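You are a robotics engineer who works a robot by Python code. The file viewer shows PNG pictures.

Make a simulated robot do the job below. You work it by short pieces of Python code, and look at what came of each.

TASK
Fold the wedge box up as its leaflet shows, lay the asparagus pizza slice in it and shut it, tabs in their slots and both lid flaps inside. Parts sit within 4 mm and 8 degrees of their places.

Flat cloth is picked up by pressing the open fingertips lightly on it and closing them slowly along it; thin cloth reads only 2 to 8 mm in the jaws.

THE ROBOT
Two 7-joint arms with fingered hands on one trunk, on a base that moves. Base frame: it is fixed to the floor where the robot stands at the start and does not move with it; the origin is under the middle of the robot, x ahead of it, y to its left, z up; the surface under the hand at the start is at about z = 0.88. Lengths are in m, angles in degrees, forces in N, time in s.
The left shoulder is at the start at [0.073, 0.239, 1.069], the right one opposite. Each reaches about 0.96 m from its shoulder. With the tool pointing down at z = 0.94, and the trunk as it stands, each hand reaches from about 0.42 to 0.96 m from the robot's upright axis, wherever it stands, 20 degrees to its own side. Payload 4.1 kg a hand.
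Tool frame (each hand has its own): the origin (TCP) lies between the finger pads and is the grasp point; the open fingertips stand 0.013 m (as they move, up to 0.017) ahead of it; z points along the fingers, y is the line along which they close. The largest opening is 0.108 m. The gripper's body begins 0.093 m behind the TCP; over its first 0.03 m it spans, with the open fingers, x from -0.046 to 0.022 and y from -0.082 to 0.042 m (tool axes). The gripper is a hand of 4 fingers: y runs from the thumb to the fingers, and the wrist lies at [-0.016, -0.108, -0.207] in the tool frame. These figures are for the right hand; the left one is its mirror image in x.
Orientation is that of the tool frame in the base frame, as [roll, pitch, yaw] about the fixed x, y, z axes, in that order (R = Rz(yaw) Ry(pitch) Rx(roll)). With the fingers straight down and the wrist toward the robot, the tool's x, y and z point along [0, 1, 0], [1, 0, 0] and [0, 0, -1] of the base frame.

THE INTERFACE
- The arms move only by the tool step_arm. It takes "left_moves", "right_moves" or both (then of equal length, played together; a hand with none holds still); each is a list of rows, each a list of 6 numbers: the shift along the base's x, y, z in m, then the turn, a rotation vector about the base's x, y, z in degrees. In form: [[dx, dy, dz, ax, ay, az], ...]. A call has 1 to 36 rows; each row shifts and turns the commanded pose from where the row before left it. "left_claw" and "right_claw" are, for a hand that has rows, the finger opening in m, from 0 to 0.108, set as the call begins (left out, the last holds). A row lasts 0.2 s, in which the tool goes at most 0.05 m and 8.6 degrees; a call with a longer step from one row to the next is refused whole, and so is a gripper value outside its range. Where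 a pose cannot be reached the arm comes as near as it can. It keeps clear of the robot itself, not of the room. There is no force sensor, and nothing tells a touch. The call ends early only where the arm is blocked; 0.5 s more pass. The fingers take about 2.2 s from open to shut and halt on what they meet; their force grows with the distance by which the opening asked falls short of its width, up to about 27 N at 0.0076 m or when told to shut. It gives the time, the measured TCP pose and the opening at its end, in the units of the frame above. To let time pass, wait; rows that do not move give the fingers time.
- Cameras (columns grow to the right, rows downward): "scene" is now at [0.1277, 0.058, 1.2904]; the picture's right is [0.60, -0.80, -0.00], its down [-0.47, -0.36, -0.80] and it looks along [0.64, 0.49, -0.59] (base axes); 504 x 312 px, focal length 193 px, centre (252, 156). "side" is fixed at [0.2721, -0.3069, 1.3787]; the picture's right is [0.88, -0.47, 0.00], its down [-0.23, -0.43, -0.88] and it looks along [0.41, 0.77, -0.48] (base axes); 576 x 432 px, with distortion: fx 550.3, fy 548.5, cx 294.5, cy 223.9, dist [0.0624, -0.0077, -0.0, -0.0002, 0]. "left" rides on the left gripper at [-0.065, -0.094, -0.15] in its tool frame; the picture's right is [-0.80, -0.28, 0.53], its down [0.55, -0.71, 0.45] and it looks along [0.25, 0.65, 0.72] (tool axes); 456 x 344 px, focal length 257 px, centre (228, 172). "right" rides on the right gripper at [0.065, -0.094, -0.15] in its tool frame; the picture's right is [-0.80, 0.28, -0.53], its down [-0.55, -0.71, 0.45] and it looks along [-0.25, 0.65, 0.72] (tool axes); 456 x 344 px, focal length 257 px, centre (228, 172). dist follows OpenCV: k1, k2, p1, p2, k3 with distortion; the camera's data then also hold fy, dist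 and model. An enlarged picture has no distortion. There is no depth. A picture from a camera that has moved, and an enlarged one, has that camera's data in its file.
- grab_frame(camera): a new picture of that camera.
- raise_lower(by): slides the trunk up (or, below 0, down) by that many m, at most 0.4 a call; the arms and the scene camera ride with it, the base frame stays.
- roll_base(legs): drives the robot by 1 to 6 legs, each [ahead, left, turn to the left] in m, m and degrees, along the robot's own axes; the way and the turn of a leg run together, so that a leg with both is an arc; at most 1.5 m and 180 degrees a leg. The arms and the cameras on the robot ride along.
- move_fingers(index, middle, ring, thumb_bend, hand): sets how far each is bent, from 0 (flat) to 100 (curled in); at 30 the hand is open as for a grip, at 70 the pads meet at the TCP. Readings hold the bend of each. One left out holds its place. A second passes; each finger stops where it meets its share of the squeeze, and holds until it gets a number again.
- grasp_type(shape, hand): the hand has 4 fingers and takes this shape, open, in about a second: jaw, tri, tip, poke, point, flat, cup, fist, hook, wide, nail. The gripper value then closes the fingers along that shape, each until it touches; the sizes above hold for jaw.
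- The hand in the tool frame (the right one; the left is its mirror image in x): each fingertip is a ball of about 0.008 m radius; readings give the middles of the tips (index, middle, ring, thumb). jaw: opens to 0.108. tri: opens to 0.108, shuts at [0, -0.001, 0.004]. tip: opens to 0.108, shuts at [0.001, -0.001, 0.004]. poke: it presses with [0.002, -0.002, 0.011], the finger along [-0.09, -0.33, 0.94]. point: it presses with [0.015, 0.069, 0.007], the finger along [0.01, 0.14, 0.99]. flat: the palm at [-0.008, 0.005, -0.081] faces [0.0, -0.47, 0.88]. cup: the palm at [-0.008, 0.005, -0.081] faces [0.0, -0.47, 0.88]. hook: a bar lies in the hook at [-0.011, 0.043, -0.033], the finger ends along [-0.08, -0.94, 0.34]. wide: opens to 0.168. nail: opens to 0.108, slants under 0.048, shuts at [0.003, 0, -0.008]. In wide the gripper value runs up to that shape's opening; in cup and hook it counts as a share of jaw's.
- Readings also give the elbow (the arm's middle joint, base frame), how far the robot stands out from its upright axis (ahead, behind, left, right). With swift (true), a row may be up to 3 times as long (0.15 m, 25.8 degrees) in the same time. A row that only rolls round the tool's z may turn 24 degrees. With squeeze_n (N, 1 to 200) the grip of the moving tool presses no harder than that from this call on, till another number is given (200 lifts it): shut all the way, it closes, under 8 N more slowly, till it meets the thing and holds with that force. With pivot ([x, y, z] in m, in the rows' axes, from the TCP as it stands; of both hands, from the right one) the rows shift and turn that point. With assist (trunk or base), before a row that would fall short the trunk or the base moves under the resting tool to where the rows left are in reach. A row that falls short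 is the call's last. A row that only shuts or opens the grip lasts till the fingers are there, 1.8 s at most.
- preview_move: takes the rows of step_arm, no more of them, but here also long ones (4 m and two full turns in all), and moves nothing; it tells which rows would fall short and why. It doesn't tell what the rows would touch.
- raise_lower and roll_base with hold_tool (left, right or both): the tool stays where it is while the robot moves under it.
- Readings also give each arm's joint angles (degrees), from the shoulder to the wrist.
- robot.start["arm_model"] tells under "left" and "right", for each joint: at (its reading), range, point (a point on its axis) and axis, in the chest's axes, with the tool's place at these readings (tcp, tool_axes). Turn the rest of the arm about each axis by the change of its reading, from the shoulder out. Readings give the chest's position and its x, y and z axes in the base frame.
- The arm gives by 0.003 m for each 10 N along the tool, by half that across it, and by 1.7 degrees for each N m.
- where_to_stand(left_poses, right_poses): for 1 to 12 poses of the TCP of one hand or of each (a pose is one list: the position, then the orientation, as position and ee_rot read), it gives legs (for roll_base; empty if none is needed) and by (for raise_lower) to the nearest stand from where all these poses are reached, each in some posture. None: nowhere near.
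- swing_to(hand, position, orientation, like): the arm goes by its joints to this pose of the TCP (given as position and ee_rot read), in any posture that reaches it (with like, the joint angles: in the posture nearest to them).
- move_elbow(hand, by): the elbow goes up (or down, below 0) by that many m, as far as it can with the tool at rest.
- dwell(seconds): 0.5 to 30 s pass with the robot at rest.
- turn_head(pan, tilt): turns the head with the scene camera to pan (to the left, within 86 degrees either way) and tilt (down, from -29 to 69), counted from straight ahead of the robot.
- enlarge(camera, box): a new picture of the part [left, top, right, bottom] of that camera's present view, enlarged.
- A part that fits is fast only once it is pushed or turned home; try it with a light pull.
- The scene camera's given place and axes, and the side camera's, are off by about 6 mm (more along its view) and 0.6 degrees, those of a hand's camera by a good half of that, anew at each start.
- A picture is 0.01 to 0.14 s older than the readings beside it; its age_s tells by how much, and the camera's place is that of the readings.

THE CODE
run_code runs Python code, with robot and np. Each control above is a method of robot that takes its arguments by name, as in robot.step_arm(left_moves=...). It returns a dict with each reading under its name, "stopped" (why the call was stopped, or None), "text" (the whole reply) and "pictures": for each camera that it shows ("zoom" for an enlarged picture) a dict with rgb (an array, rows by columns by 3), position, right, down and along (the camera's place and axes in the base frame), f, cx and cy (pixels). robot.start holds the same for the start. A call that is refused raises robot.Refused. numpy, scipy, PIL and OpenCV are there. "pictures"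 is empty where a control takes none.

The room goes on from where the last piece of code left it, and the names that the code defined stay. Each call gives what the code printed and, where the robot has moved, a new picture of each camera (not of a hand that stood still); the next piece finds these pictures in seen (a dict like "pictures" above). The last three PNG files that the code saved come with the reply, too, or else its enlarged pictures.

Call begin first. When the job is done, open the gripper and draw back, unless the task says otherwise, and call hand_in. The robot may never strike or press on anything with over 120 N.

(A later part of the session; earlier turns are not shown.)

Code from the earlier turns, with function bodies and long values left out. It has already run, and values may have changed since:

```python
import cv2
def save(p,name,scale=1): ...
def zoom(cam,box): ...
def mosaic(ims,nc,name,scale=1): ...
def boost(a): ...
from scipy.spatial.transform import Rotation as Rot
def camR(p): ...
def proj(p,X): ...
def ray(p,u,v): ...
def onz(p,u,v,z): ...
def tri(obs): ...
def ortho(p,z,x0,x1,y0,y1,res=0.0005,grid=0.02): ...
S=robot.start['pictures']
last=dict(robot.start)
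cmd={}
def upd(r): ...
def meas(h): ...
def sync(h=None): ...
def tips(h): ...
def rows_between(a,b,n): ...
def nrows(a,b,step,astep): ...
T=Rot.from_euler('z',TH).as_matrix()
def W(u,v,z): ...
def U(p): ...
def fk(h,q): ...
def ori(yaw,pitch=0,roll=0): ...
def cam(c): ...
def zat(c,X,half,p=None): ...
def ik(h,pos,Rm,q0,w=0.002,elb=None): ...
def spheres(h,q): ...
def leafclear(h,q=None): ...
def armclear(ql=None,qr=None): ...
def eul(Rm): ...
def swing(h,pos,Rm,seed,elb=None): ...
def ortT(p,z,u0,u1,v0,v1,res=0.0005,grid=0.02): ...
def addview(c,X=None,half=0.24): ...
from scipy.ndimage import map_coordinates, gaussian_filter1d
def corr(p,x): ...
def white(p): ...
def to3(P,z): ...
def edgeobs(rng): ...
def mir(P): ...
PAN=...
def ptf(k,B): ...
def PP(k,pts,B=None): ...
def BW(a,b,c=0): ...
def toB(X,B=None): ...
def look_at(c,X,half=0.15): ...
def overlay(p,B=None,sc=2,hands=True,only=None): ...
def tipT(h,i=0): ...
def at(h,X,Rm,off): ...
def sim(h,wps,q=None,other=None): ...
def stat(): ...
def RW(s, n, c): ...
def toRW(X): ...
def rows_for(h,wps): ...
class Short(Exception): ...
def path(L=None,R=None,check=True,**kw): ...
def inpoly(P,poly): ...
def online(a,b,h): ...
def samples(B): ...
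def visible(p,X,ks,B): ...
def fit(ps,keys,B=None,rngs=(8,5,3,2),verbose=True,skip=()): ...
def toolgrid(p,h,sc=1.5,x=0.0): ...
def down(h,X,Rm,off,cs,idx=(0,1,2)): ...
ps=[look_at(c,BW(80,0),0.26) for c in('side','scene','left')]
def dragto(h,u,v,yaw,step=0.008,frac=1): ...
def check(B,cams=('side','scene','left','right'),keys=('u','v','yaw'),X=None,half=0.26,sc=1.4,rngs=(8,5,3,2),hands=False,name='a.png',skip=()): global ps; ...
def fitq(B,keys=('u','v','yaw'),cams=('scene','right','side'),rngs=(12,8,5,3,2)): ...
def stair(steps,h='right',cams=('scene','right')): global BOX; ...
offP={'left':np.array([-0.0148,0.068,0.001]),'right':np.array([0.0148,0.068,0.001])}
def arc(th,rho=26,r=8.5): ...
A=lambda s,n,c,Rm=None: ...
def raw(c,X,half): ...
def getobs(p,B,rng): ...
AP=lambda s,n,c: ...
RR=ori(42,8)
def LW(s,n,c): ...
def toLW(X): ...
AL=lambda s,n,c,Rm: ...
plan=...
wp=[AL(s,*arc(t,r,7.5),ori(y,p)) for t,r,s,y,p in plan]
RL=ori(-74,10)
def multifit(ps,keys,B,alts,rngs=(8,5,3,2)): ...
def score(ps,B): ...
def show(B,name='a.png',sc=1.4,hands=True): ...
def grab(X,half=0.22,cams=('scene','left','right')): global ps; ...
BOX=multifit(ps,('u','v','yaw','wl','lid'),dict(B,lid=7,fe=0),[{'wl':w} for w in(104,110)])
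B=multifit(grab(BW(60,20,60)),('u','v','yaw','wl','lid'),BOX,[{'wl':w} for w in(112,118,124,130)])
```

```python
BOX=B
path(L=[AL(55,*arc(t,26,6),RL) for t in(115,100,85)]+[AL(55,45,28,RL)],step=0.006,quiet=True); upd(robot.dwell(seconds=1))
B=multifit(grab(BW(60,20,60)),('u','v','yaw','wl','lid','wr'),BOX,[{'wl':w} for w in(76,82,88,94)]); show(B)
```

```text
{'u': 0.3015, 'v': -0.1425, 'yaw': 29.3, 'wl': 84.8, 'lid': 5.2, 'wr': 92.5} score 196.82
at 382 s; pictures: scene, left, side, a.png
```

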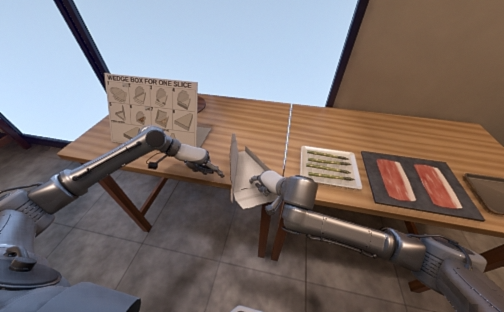

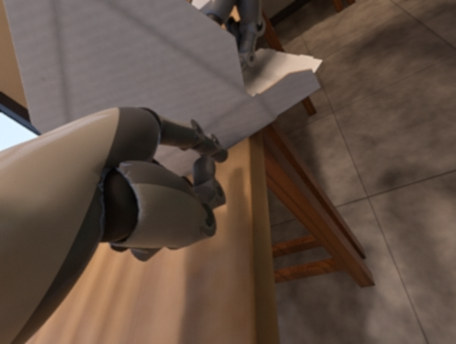

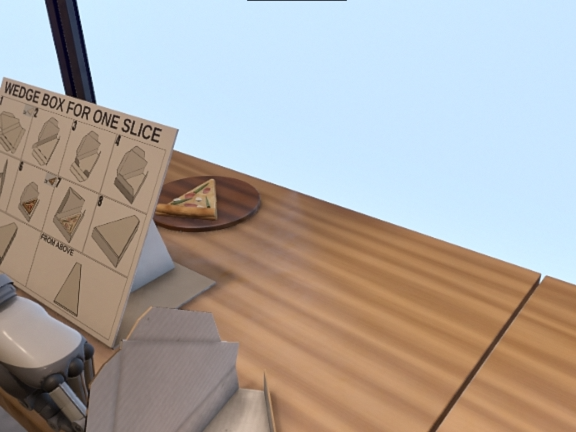

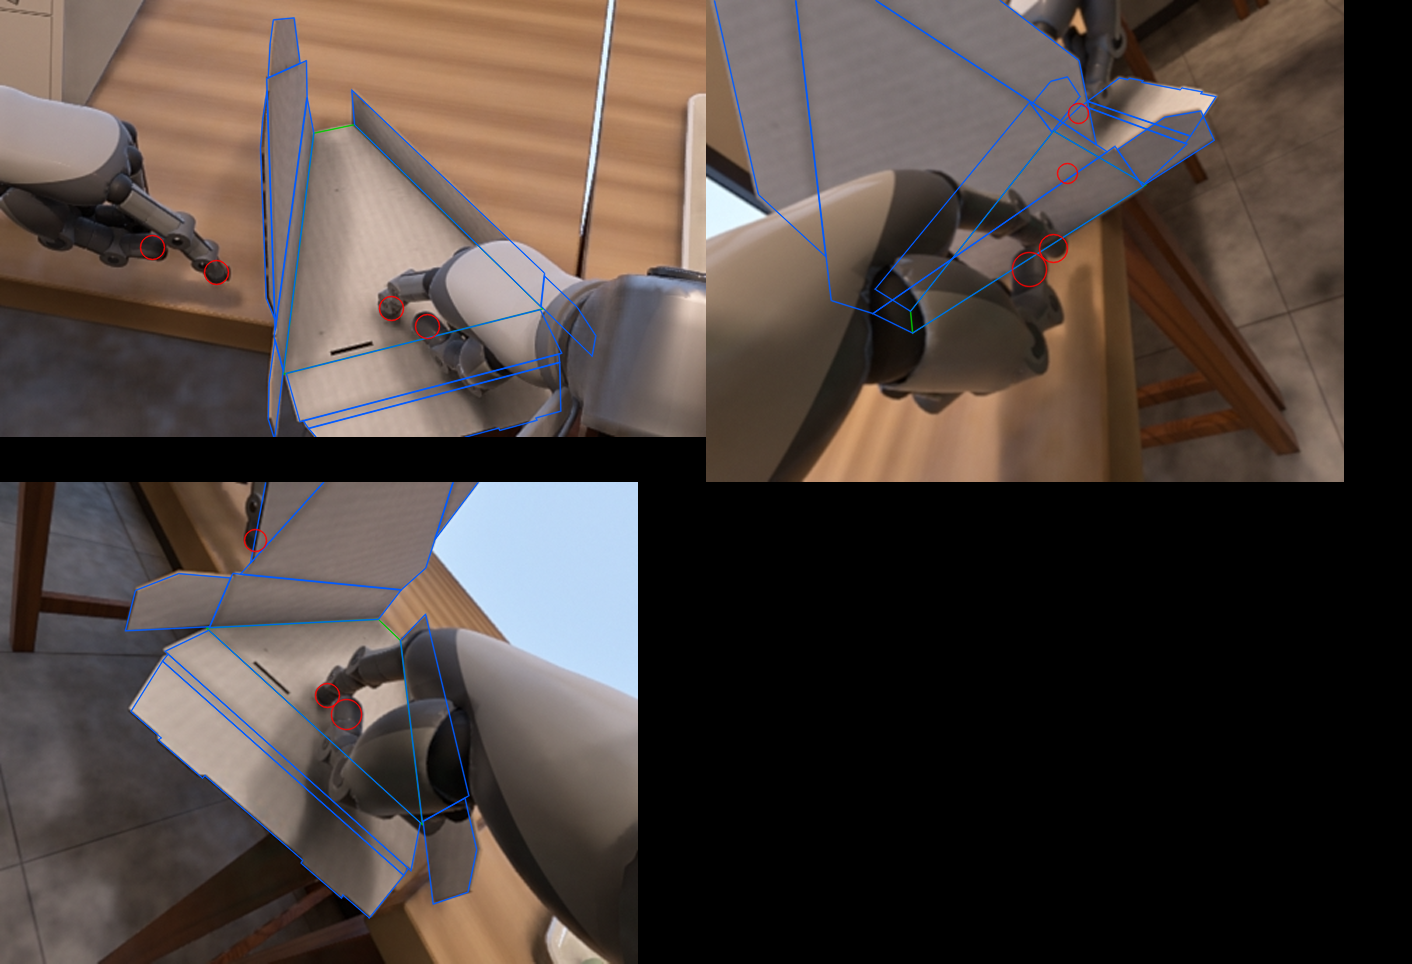

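```python
BOX=B
path(L=[AL(55,*arc(t,26,6),RL) for t in(80,100,115,125,133)],step=0.005); print(toLW(tips('left')[0]),tipT('left'))
B=multifit(grab(BW(60,20,60)),('u','v','yaw','wl','lid'),BOX,[{'wl':w,'lid':l} for w,l in((128,5),(133,5),(133,0),(138,-5))]); show(B,'b.png')
path(L=[AL(55,*arc(t,26,6),RL) for t in(115,100,85)]+[AL(55,45,28,RL)],step=0.006,quiet=True); upd(robot.dwell(seconds=1))
B=multifit(grab(BW(60,20,60)),('u','v','yaw','wl','lid','wr'),B,[{'wl':w,'lid':4} for w in(84,88,92)]); show(B)
```

```text
left at [0.287  0.1217 0.8953] err mm [-1.8  1.2  0.8] deg [-0.  -0.3 -0. ] open 0.1038 elbow [-0.1333, 0.2638, 1.076]
[53.9 -9.  25. ] [-0.0147  0.0659 -0.0003]
{'u': 0.3027, 'v': -0.1419, 'yaw': 29.9, 'wl': 130.1, 'lid': 4.0} score 183.35
{'u': 0.3013, 'v': -0.1417, 'yaw': 29.3, 'wl': 91.7, 'lid': 3.9, 'wr': 92.1} score 200.56
at 389 s; pictures: scene, right, left, side, b.png, a.png
```

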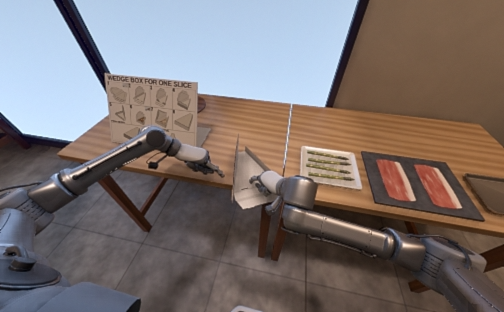

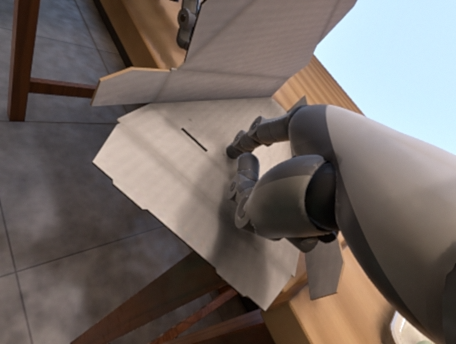

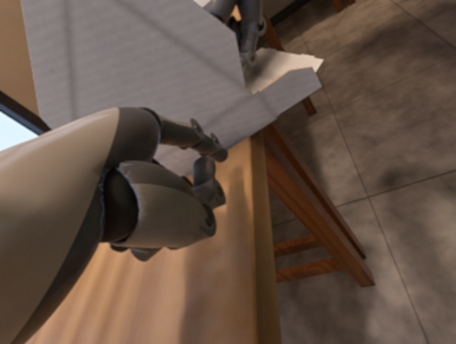

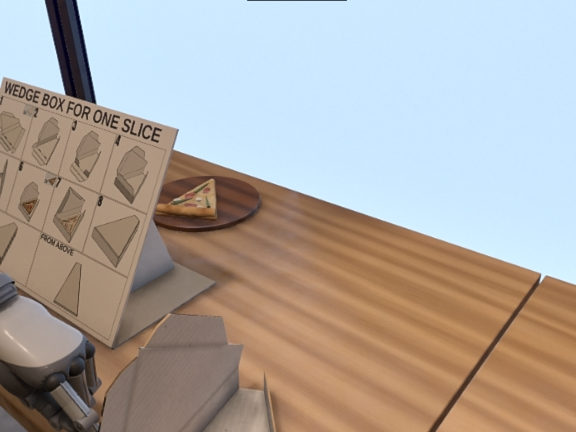

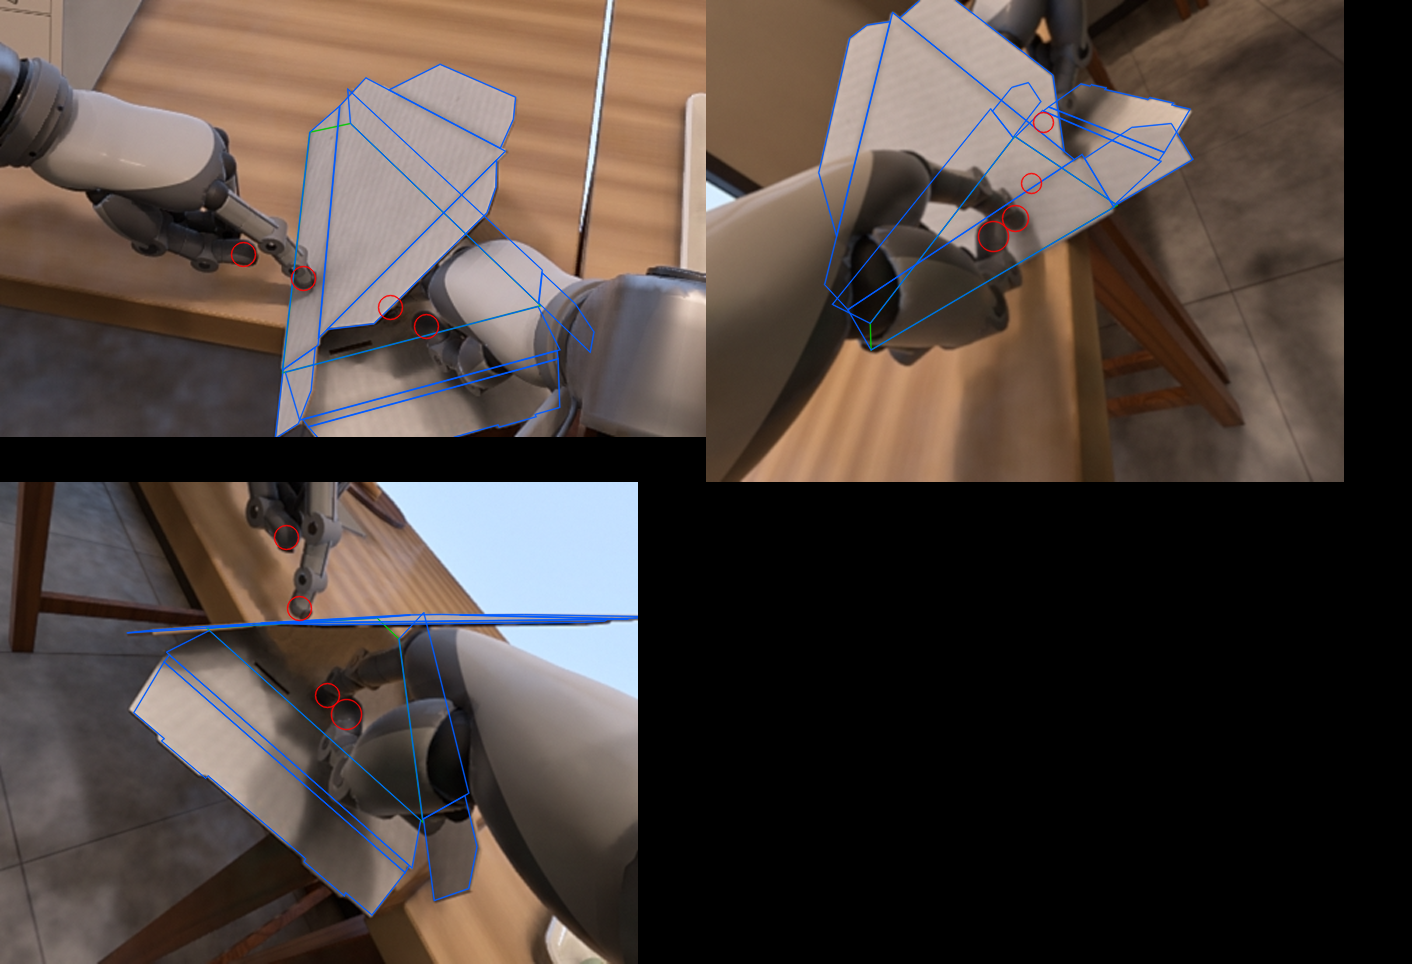

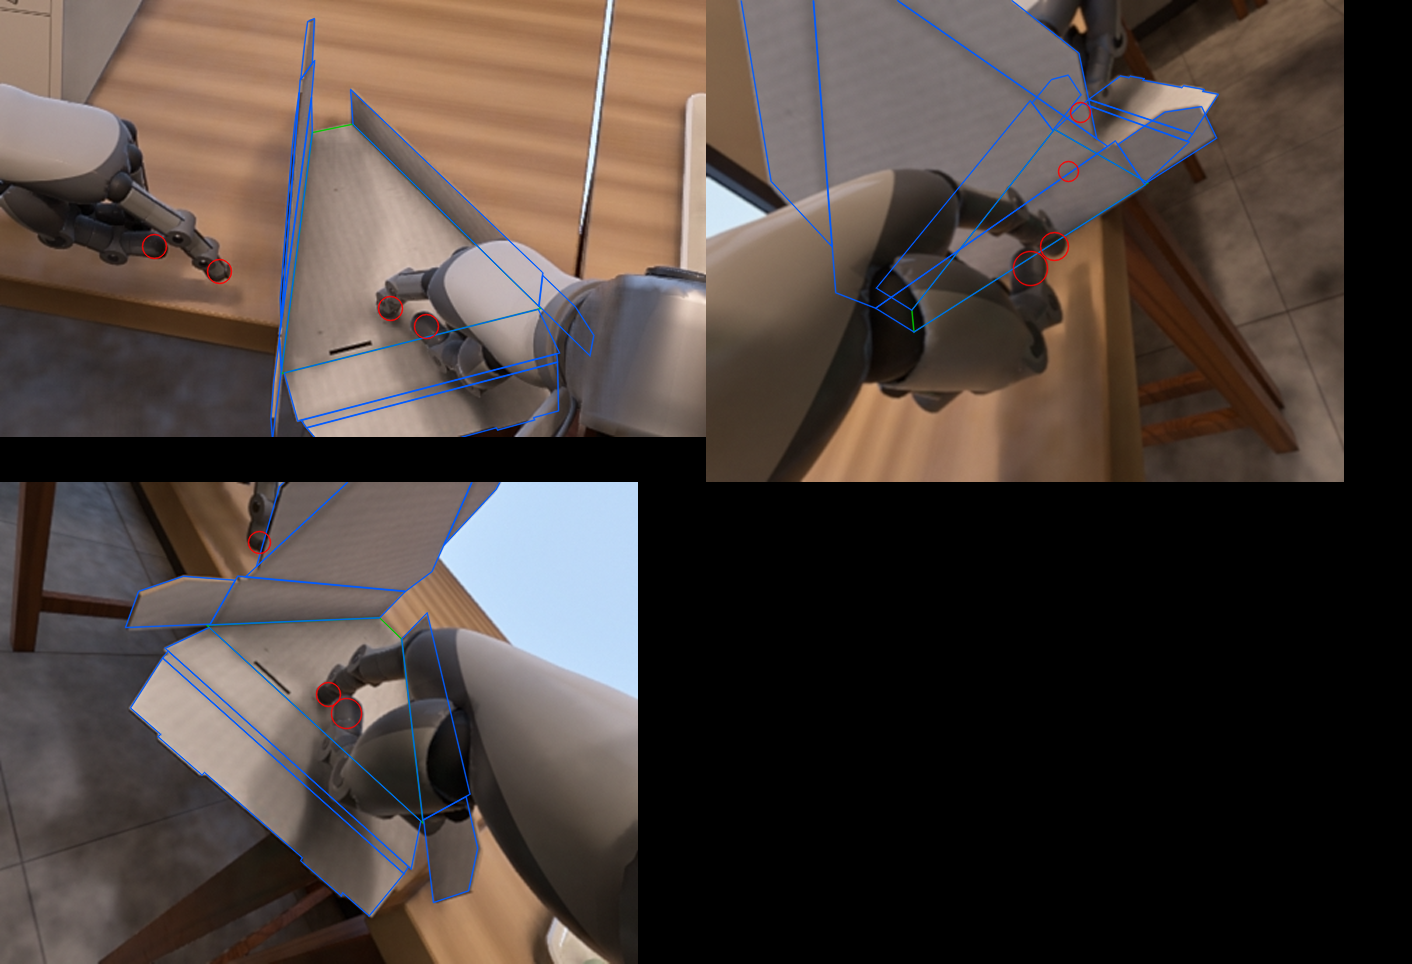

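```python
BOX=B
path(R=[(cmd['right'][0]+[0,0,0.005],RR)]); print(toB(tips('right')[0]))
RL=ori(-78,10)
path(L=[AL(140,40,22,RL),AL(140,12,13,RL)]); stat()
piv=tips('right')[0].copy(); piv[2]=0
def rotabout(pose,piv,ang,hand_ang=None,off=None):
    Rz=Rot.from_euler('z',ang,degrees=True).as_matrix(); Rh=Rot.from_euler('z',ang if hand_ang is None else hand_ang,degrees=True).as_matrix()
    p,Rm=pose; off=np.zeros(3) if off is None else off; X=p+Rm@off
    X=piv+Rz@(X-piv); return (X-Rh@Rm@off,Rh@Rm)
def boxrot(B,piv,ang):
    o=U(piv+Rot.from_euler('z',ang,degrees=True).as_matrix()@(W(B['u'],B['v'],0)-piv)); return dict(B,u=float(o[0]),v=float(o[1]),yaw=B['yaw']+ang)
l0,r0=cmd['left'],cmd['right']
angs=[-5,-10,-15,-20,-25]
path(L=[rotabout(l0,piv,a,a*0.5,offP['left']) for a in angs],R=[rotabout(r0,piv,a,a,offP['right']) for a in angs],step=0.007,astep=3); stat()
B=multifit(grab(BW(60,20,40)),('u','v','yaw','wl'),BOX,[boxrot(BOX,piv,a) for a in(-18,-21,-24)],rngs=(12,8,5,3,2)); show(B)
```

```text
right at [ 0.3271 -0.0526  0.8774] err mm [2.  2.4 0.7] deg [ 0.2 -0.1 -0.1] open 0.1036 elbow [0.3183, -0.5206, 1.0225]
[26.3047  9.6646  4.8962]
left at [0.3499 0.1901 0.8848] err mm [-0.7 -0.3  0.4] deg [ 0.2 -0.2 -0.1] open 0.1038 elbow [-0.0586, 0.2568, 1.0897]
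leaf L/R 0.043 0.334 arms 0.185
left at [0.4099 0.1687 0.8849] err mm [-0.8  0.2  0.5] deg [-0.1 -0.3  0.1] open 0.0 elbow [0.0334, 0.2213, 1.1045]
right at [ 0.2993 -0.042   0.8782] err mm [0.4 0.2 1.5] deg [ 0.2 -0.2  0.1] open 0.1039 elbow [0.2626, -0.4655, 0.9727]
leaf L/R 0.0 0.327 arms 0.18
{'u': 0.2939, 'v': -0.135, 'yaw': 6.6, 'wl': 91.7} score 175.31
at 394 s; pictures: scene, right, left, side, a.png
```

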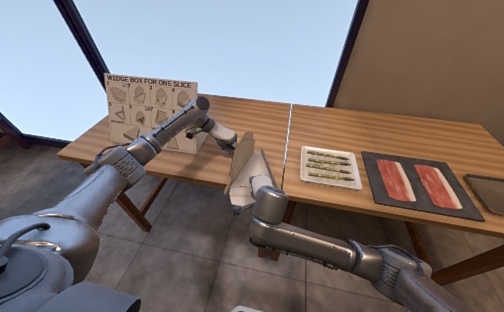

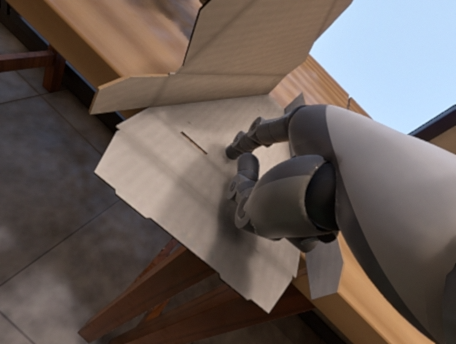

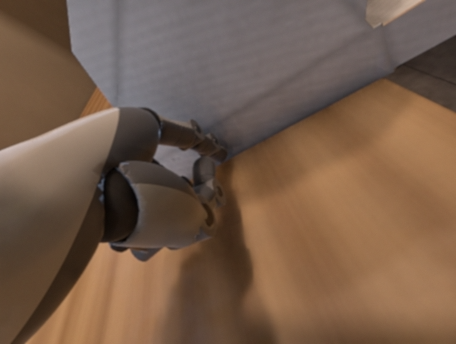

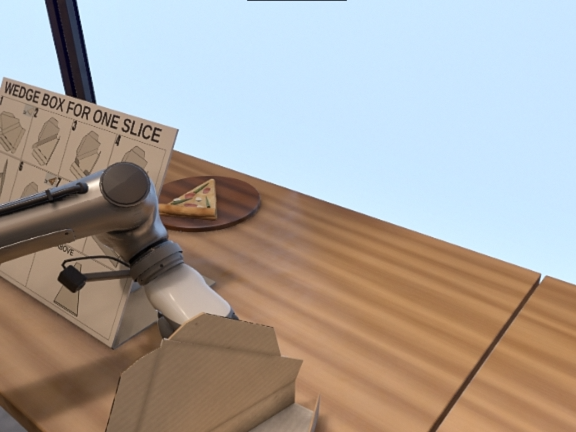

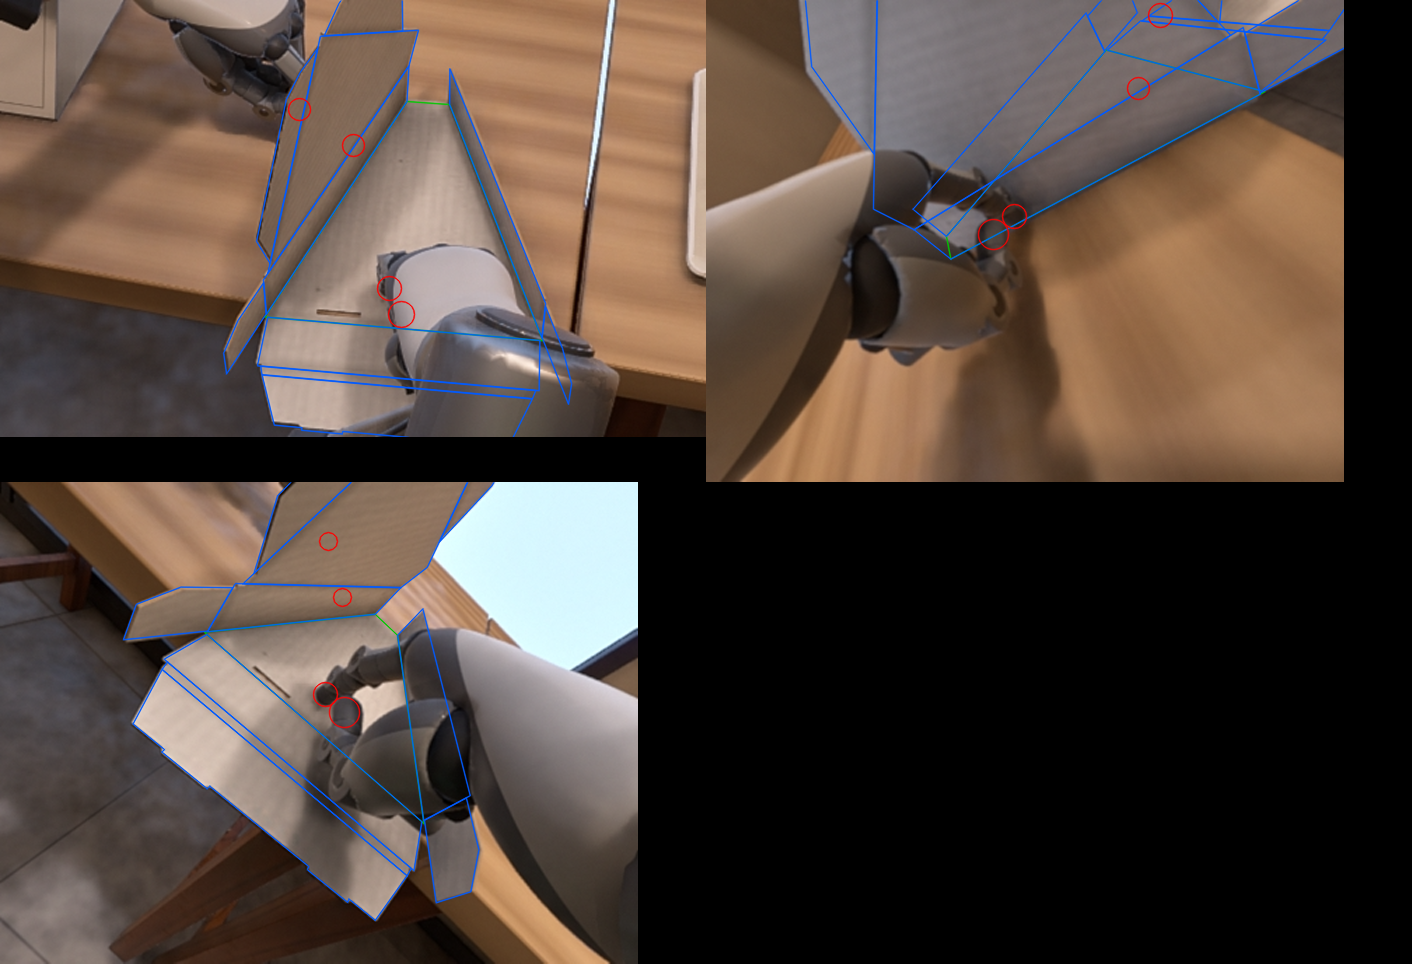

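```python
BOX=B
d=np.abs(cam('side')['rgb'][300:360,60:125].astype(float)-S['side']['rgb'][300:360,60:125]).mean(); print('leaflet corner diff',d)
_path2=path
def simq(h,wps):
    q=np.array(last[h+'_joint angles'],float); cur=cmd[h]; out=[]
    for w in wps:
        n=nrows(cur,w,0.06,20); rv=Rot.from_matrix(w[1]@cur[1].T).as_rotvec()
        for t in np.arange(1,n+1)/n:
            q,e=ik(h,cur[0]+(w[0]-cur[0])*t,Rot.from_rotvec(rv*t).as_matrix()@cur[1],q); out.append(leafclear(h,q))
        cur=w
    return min(out)
def path(L=None,R=None,safe=0.035,**kw):
    for h,w in(('left',L),('right',R)):
        if w and safe:
            c0=leafclear(h); far=max(np.linalg.norm(np.array(x[0])-cmd[h][0])+0.3*np.linalg.norm(Rot.from_matrix(x[1]@cmd[h][1].T).as_rotvec()) for x in w)
            if c0-1.5*far<safe:
                c=simq(h,w)
                if c<min(safe,c0-0.001): raise Short('leaflet %s %.3f'%(h,c))
    return _path2(L=L,R=R,**kw)
RL=ori(-70,8)
path(L=[AL(100,22,14,RL)]); stat()
mosaic([zoom('side',[60,250,260,400])],1,'a.png')
```

```text
leaflet corner diff 7.204871794871795
left at [0.3422 0.1639 0.8863] err mm [ 0.2 -0.9 -1.4] deg [ 0.1 -0.2 -0.1] open 0.0 elbow [-0.0868, 0.2644, 1.0843]
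leaf L/R 0.077 0.326 arms 0.153
at 395 s; pictures: scene, left, side, a.png
```

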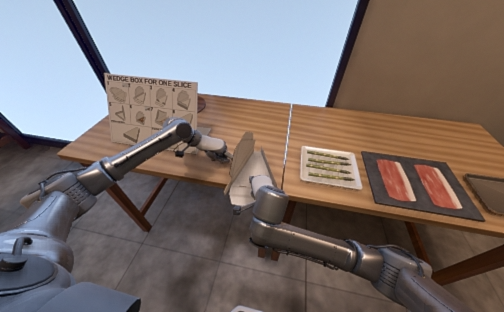

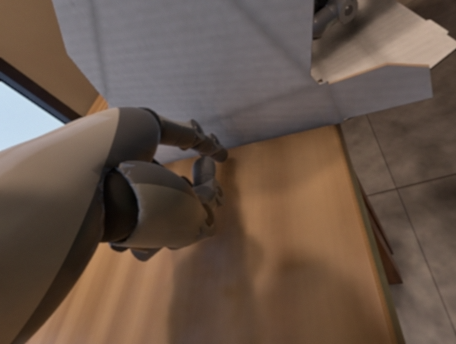

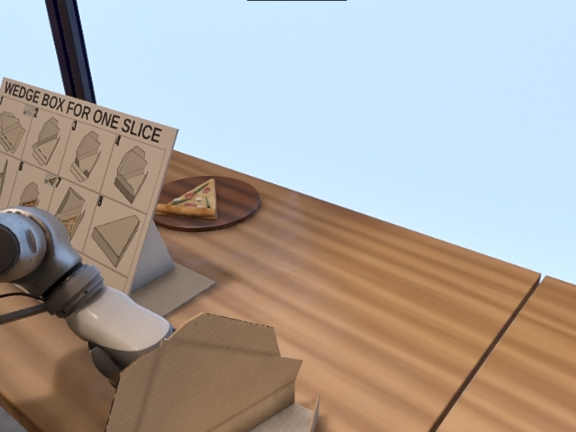

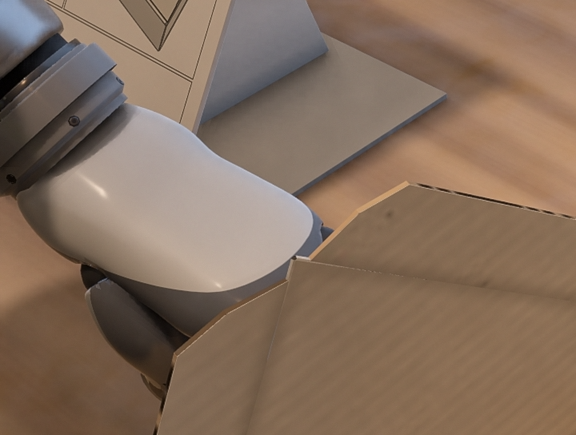

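```python
path(L=[AL(105,10,13,RL)],quiet=True)
piv=tips('right')[0].copy(); piv[2]=0
l0,r0=cmd['left'],cmd['right']
angs=[-5,-10,-15,-20,-23]
path(L=[rotabout(l0,piv,a,a*0.15,offP['left']) for a in angs],R=[rotabout(r0,piv,a,a*0.6,offP['right']) for a in angs],step=0.007,astep=3); stat()
B=multifit(grab(BW(60,20,40)),('u','v','yaw','wl'),BOX,[boxrot(BOX,piv,a) for a in(-17,-20,-23)],rngs=(12,8,5,3,2)); show(B)
```

```text
left at [0.381  0.1321 0.8862] err mm [-0.3 -0.7 -0.5] deg [ 0.2 -0.4  0. ] open 0.0 elbow [-0.0388, 0.2434, 1.082]
right at [ 0.2891 -0.0293  0.8777] err mm [2. 1. 1.] deg [ 0.2 -0.2  0.1] open 0.1039 elbow [0.2381, -0.4182, 0.964]
leaf L/R 0.072 0.317 arms 0.131
{'u': 0.2901, 'v': -0.126, 'yaw': -15.3, 'wl': 92.0} score 199.68
at 399 s; pictures: scene, right, left, side, a.png
```

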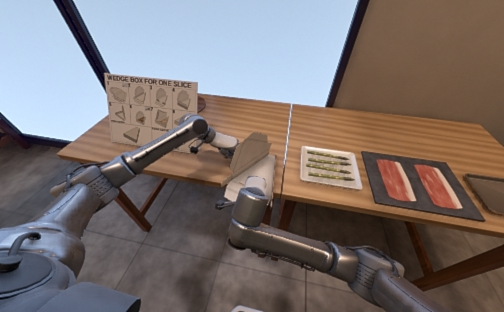

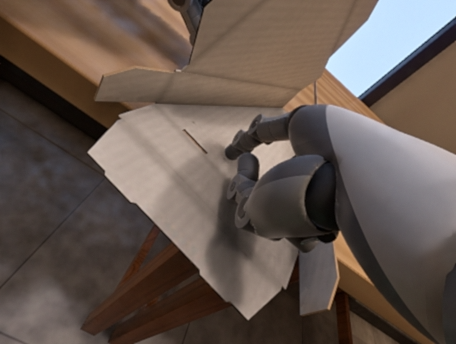

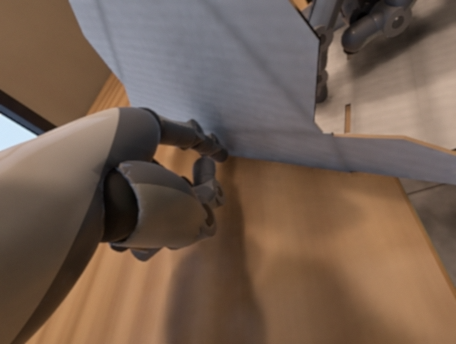

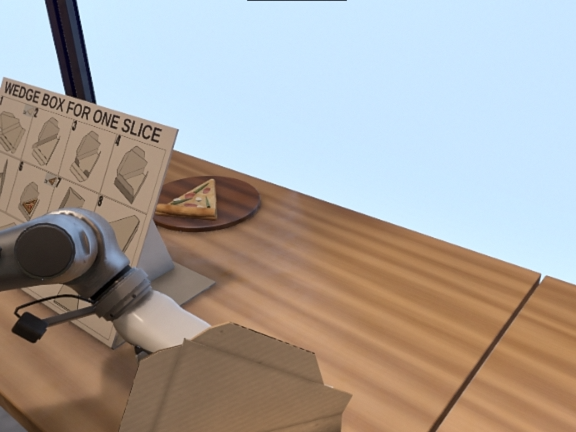

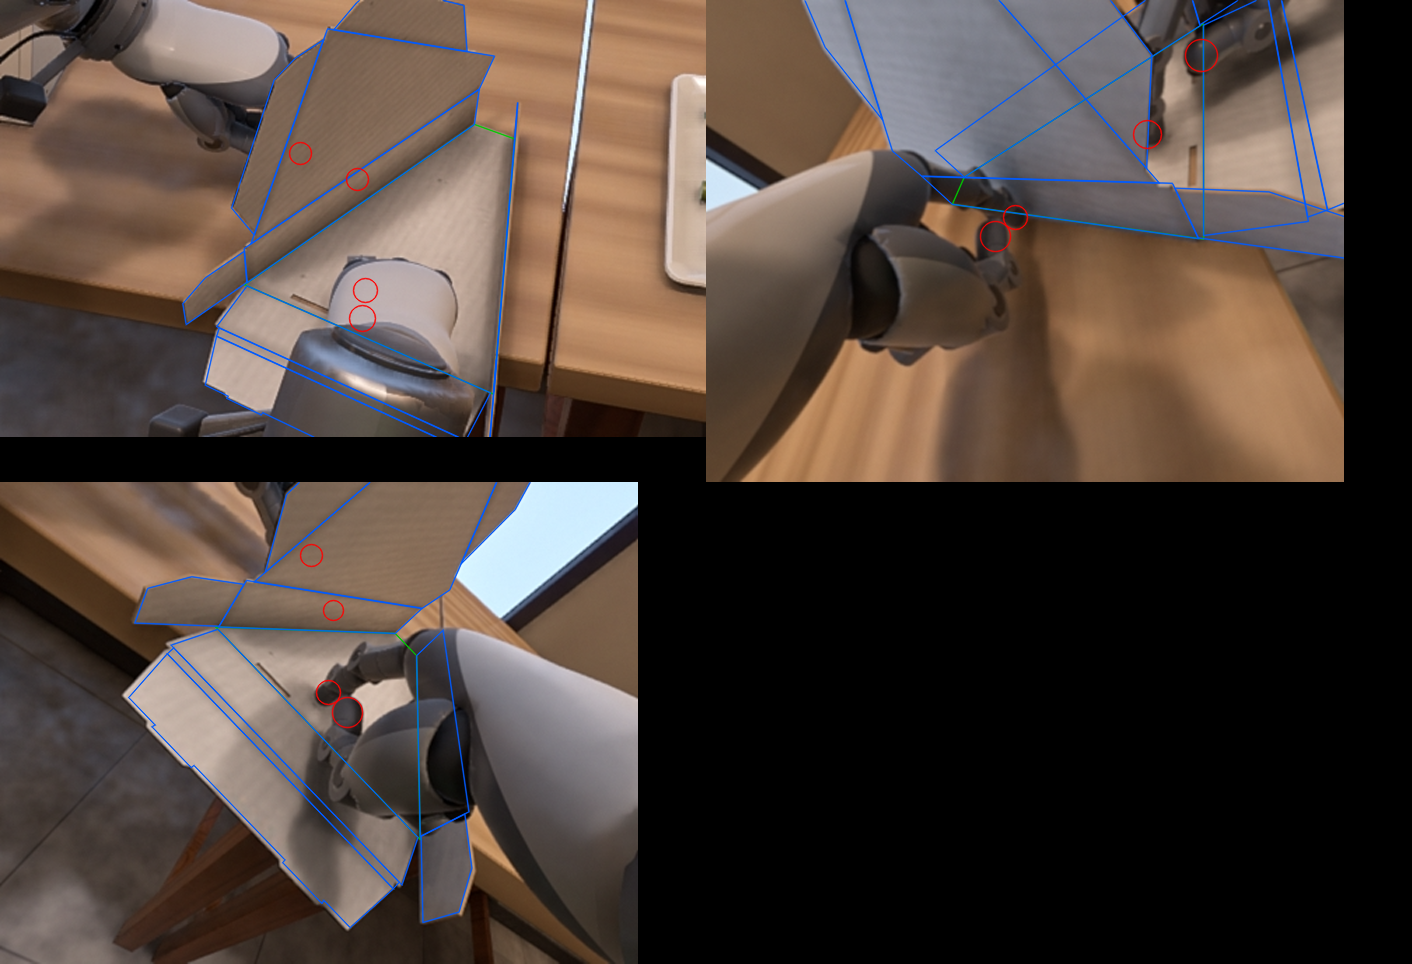

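```python
BOX=B
def handsph(h,shape='point',o=0.0):
    L=[]
    def chain(name,pts):
        for (a,b) in zip(pts[:-1],pts[1:]):
            n=max(2,int(np.linalg.norm(np.subtract(a[:3],b[:3]))/7)+1)
            for t in np.linspace(0,1,n): L.append((name,np.array(a)*(1-t)+np.array(b)*t))
    curl=lambda x,xm,ym:[(xm,ym,-91,9.5),(x,28,-36,9),(x,2,-36,9),(x,-6,-60,7.5)]
    t=np.clip(o/0.108,0,1); mix=lambda a,b:tuple(np.array(a)*(1-t)+np.array(b)*t)
    def fing(x,xm,ym,dz=0,dy=0): return [(xm,ym,-91,9.5),mix(((x+xm)/2,25+dy,-38,9),((x+xm)/2,48+dy,-41,9)),mix((x,17+dy/2,-13+dz,8.5),(x,57+dy/2,-13+dz,8.5)),mix((x,7,4+dz,7.5),(x,61,4+dz,7.5))]
    if shape=='point':
        chain('index',[(9,33,-91,9.5),(12,58,-46,9),(14,67,-18,8.5)]); chain('itip',[(14,67,-18,8),(15,68,0,7.5)])
        chain('thumb',[(0,-33,-110,16),(2,-20,-55,11.5),(8,9,-31,9),(11,34,-29,7.5)])
    else:
        f=fing(9 if shape=='jaw' else 1,9,33); chain('index',f[:3]); chain('itip',f[2:])
        th=[(0,-33,-110,16),mix((-2,-30,-52,11.5),(-5,-48,-56,11.5)),mix((0,-22,-17,9),(-6,-58,-21,9)),mix((1,-8,3,7.5),(-7,-61,2,7.5))]
        chain('thumb',th[:3]); chain('ttip',th[2:])
    if shape in('jaw','tri'):
        f=fing(-10,-11,38,0,14); chain('mid',f[:3]); chain('mtip',f[2:])
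    else: chain('mid',curl(-11,-11,38))
    if shape=='jaw':
        f=fing(-28,-36,33,-4,6); chain('ring',f[:3]); chain('rtip',f[2:])
    else: chain('ring',curl(-29,-38,33))
    for x in(5,-14,-33): chain('palm',[(x,22,-98,17),(x*0.8,-45,-130,19)])
    chain('wrist',[(-16,-62,-147,33),(-16,-108,-207,48),(-16,-141,-250,55)])
    chain('cam',[(10,-75,-165,10),(66,-98,-160,10)]); L.append(('cam',np.array([69,-103,-160,22.])))
    A=np.array([x for _,x in L],float)/1000
    if h=='left': A[:,0]*=-1
    return np.array([n for n,_ in L]),A
def polydist(Xl,poly):
    poly=np.array(poly,float); P=Xl[:,:2]; d=np.full(len(P),1e9)
    for a,b in zip(poly,np.roll(poly,-1,0)):
        t=np.clip((P-a)@(b-a)/((b-a)@(b-a)),0,1); d=np.minimum(d,np.linalg.norm(P-a-t[:,None]*(b-a),axis=1))
    d[inpoly(P,poly)]=0; return np.hypot(d,Xl[:,2])
def worldsph(h,pose,shape,o=0):
    n,A=handsph(h,shape,o); return n,A[:,:3]@pose[1].T+pose[0],A[:,3]
def clear(h,pose,shape='point',o=0,B=None,lim=12,skip=('itip',),other=None):
    B=B or BOX; n,X,r=worldsph(h,pose,shape,o); keep=~np.isin(n,skip); out={}
    for k in PAN:
        Rm,t=ptf(k,B); d=polydist((X-t)@Rm*1000,PAN[k][2])-r*1000-0.8; d[~keep]=99; i=d.argmin()
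        if d[i]<lim: out[k]=(str(n[i]),int(round(d[i])))
    Xu=X@T; d=np.hypot(np.maximum(0.29-Xu[:,0],0),np.maximum(Xu[:,2]-0.881,0))*1000-r*1000; d[~keep]=99; i=d.argmin()
    if d[i]<lim: out['table']=(str(n[i]),int(round(d[i])))
    if other:
        n2,X2,r2=worldsph(*other); D=(np.linalg.norm(X[:,None]-X2[None],axis=2)-r[:,None]-r2[None])*1000; i,j=np.unravel_index(D.argmin(),D.shape)
        if D[i,j]<lim+15: out['hand']=(str(n[i]),str(n2[j]),int(round(D[i,j])))
    return out
def orb(yaw,pitch=0,roll=0): return ori(BOX['yaw']+yaw,pitch,roll)
for y in(60,75,90):
  for p in(-8,-14,-20):
    for ro in (0,-12,12):
        print(y,p,ro,clear('right',at('right',BW(88,10,6),orb(y,p,ro),offP['right'])))
```

```text
60 -8 0 {'wr': ('ring', 3)}
60 -8 -12 {}
60 -8 12 {'wr': ('ring', -8)}
60 -14 0 {'wr': ('ring', 8)}
60 -14 -12 {}
60 -14 12 {'wr': ('ring', -4)}
60 -20 0 {'wr': ('ring', 12)}
60 -20 -12 {}
60 -20 12 {'wr': ('ring', 0)}
75 -8 0 {'wr': ('ring', 3)}
75 -8 -12 {'wr': ('thumb', 10)}
75 -8 12 {'wr': ('ring', -6)}
75 -14 0 {'wr': ('ring', 8)}
75 -14 -12 {}
75 -14 12 {'wr': ('ring', -2)}
75 -20 0 {}
75 -20 -12 {}
75 -20 12 {'wr': ('ring', 2)}
90 -8 0 {'wr': ('thumb', 3)}
90 -8 -12 {'wr': ('thumb', 5)}
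90 -8 12 {'wr': ('ring', -6)}
90 -14 0 {'wr': ('thumb', 10)}
90 -14 -12 {'wr': ('thumb', 12)}
90 -14 12 {'wr': ('ring', 0)}
90 -20 0 {'lid': ('ring', 9), 'fs': ('palm', 10)}
90 -20 -12 {'lid': ('ring', 12)}
90 -20 12 {'wr': ('ring', 5), 'lid': ('palm', 8), 'fs': ('palm', 8)}
at 399 s; pictures: none, as the robot has not moved
```

```python
path(L=[AL(90,45,30,RL),(W(0.2,0.06,0.97),ori(-45,10))],quiet=True)
RR=orb(65,-8,-12); H=BW(88,10,0)
p0,R0_=cmd['right']
wp=[(p0+[0,0,0.05],R0_),at('right',BW(50,-25,70),orb(45,0,-5),offP['right']),at('right',BW(88,5,55),RR,offP['right']),at('right',H+[0,0,0.02],RR,offP['right'])]
for w in wp: print(clear('right',w))
path(R=wp); print(last['right_joint angles'],U(last['right_elbow']))
BOX=multifit(grab(BW(40,20,30)),('u','v','yaw','wl','wr','lid'),BOX,[{}]); H=BW(88,10,0)
down('right',H,RR,offP['right'],[6,1],idx=(0,))
def earpt(side,e,rho=35,r=8.5,c=15):
    ps_=np.radians(160.7+e); d=np.array([np.cos(ps_),np.sin(ps_)]); n=np.array([d[1],-d[0]])
    q=np.array([2,86.7])+rho*d+r*n; return BW(q[0],q[1]*side,c)
for y,p in[(-10,10),(-30,10),(-30,0),(-50,5),(10,10)]:
    print(y,p,[clear('left',at('left',earpt(1,e),orb(y,p),offP['left']),B=dict(BOX,el=e),other=('right',cmd['right'],'point')) for e in(0,45,90,120,140)])
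show(BOX)
```

```text
{}
{}
{}
{}
right at [ 0.3965 -0.0496  0.916 ] err mm [0.8 0.7 0.3] deg [-0.2 -0.1 -0. ] open 0.0 elbow [0.3445, -0.4538, 1.0627]
[51.5, 22.8, -62.0, 106.1, 33.2, -81.6, 27.1] [ 0.1417 -0.5518  1.0627]
{'u': 0.2912, 'v': -0.1249, 'yaw': -15.0, 'wl': 94.6, 'wr': 89.8, 'lid': 0.0} score 215.39
6 [8.6] [0.2 1.7 1.4]
1 [7.2] [-0.4  1.7  4.6]
-10 10 [{'el': ('index', 2)}, {'el': ('index', 5)}, {'el': ('index', 4)}, {'el': ('index', 2)}, {'el': ('index', 0), 'fe': ('mid', 9)}]
-30 10 [{'el': ('index', 4)}, {'el': ('index', 5)}, {'el': ('index', 3)}, {'el': ('index', 1), 'fe': ('mid', 12)}, {'el': ('index', -1), 'lid': ('index', 10), 'fe': ('index', 2)}]
-30 0 [{'el': ('index', 3)}, {'el': ('index', 3)}, {'el': ('index', 1)}, {'el': ('index', -1), 'fe': ('mid', 0)}, {'wl': ('mid', 12), 'el': ('index', -3), 'lid': ('index', 10), 'fe': ('mid', -1)}]
-50 5 [{'el': ('index', 4)}, {'el': ('index', 4)}, {'el': ('index', 1)}, {'el': ('index', -1), 'fe': ('index', -1)}, {'wl': ('thumb', 2), 'el': ('index', -3), 'lid': ('index', 4), 'fe': ('index', -10)}]
10 10 [{'el': ('index', 1)}, {'el': ('index', 4)}, {'el': ('index', 4)}, {'el': ('index', 2)}, {'el': ('index', 1)}]
at 405 s; pictures: scene, right, left, side, a.png
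```

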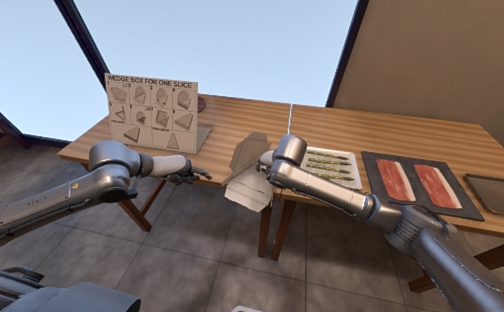

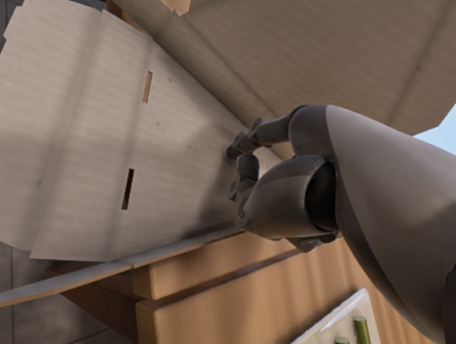

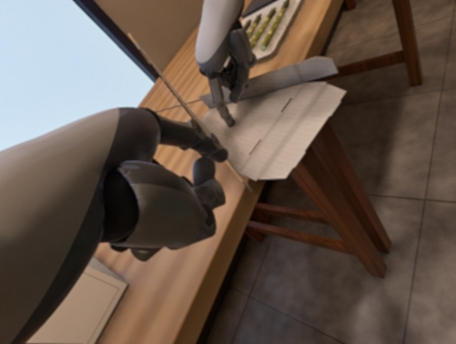

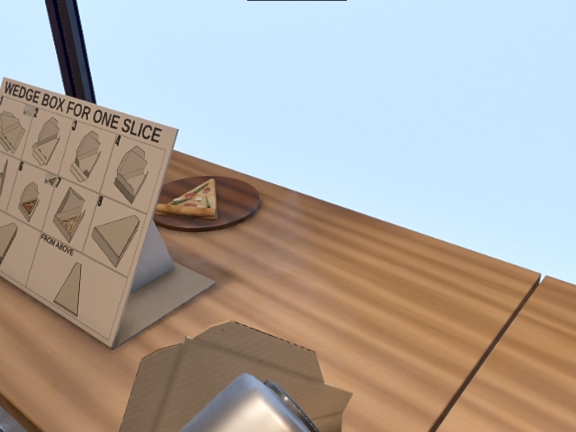

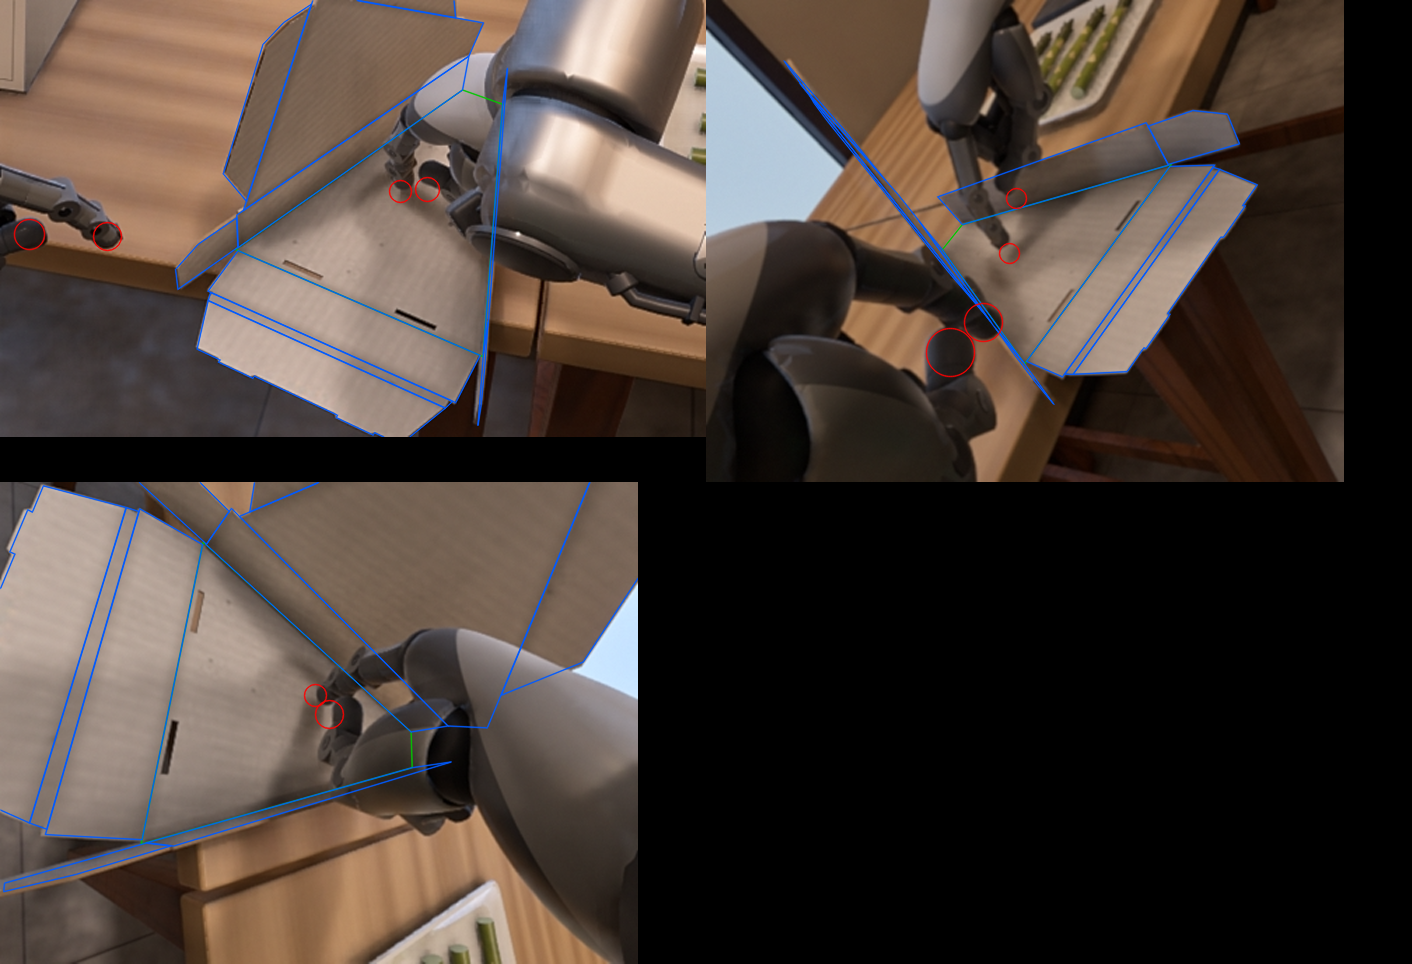

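```python
BOX=dict(BOX,wl=92.5,lid=2.5,wr=91)
EL_=lambda e,**k: at('left',earpt(1,e,**k),orb(-30+np.clip(e,0,140)*0.2,14),offP['left'])
wp=[EL_(0,r=30,c=40),EL_(0,r=22)]
for w in wp: print(clear('left',w))
path(L=wp); print(last['left_joint angles'])
path(L=[EL_(e) for e in(0,12,25,37,50)],step=0.005); stat()
B=multifit(grab(BW(0,50,20),0.13),('u','v','yaw','wl','el','lid'),BOX,[{'el':e} for e in(20,35,50)]); show(B)
```

```text
{}
{}
left at [0.2213 0.1499 0.8823] err mm [-0.1 -1.2  0.6] deg [ 0.2  0.  -0.2] open 0.0 elbow [-0.2599, 0.2454, 1.0676]
[1.6, 59.7, -22.6, 125.8, 57.3, -41.8, -4.8]
left at [0.2131 0.0945 0.8824] err mm [ 0.3 -2.7  0.7] deg [-0.   0.  -0.1] open 0.0 elbow [-0.2694, 0.183, 0.9956]
leaf L/R 0.209 0.302 arms 0.158
{'u': 0.291, 'v': -0.1261, 'yaw': -15.2, 'wl': 91.2, 'el': 50.5, 'lid': 4.0} score 133.61
at 411 s; pictures: scene, left, side, a.png
```

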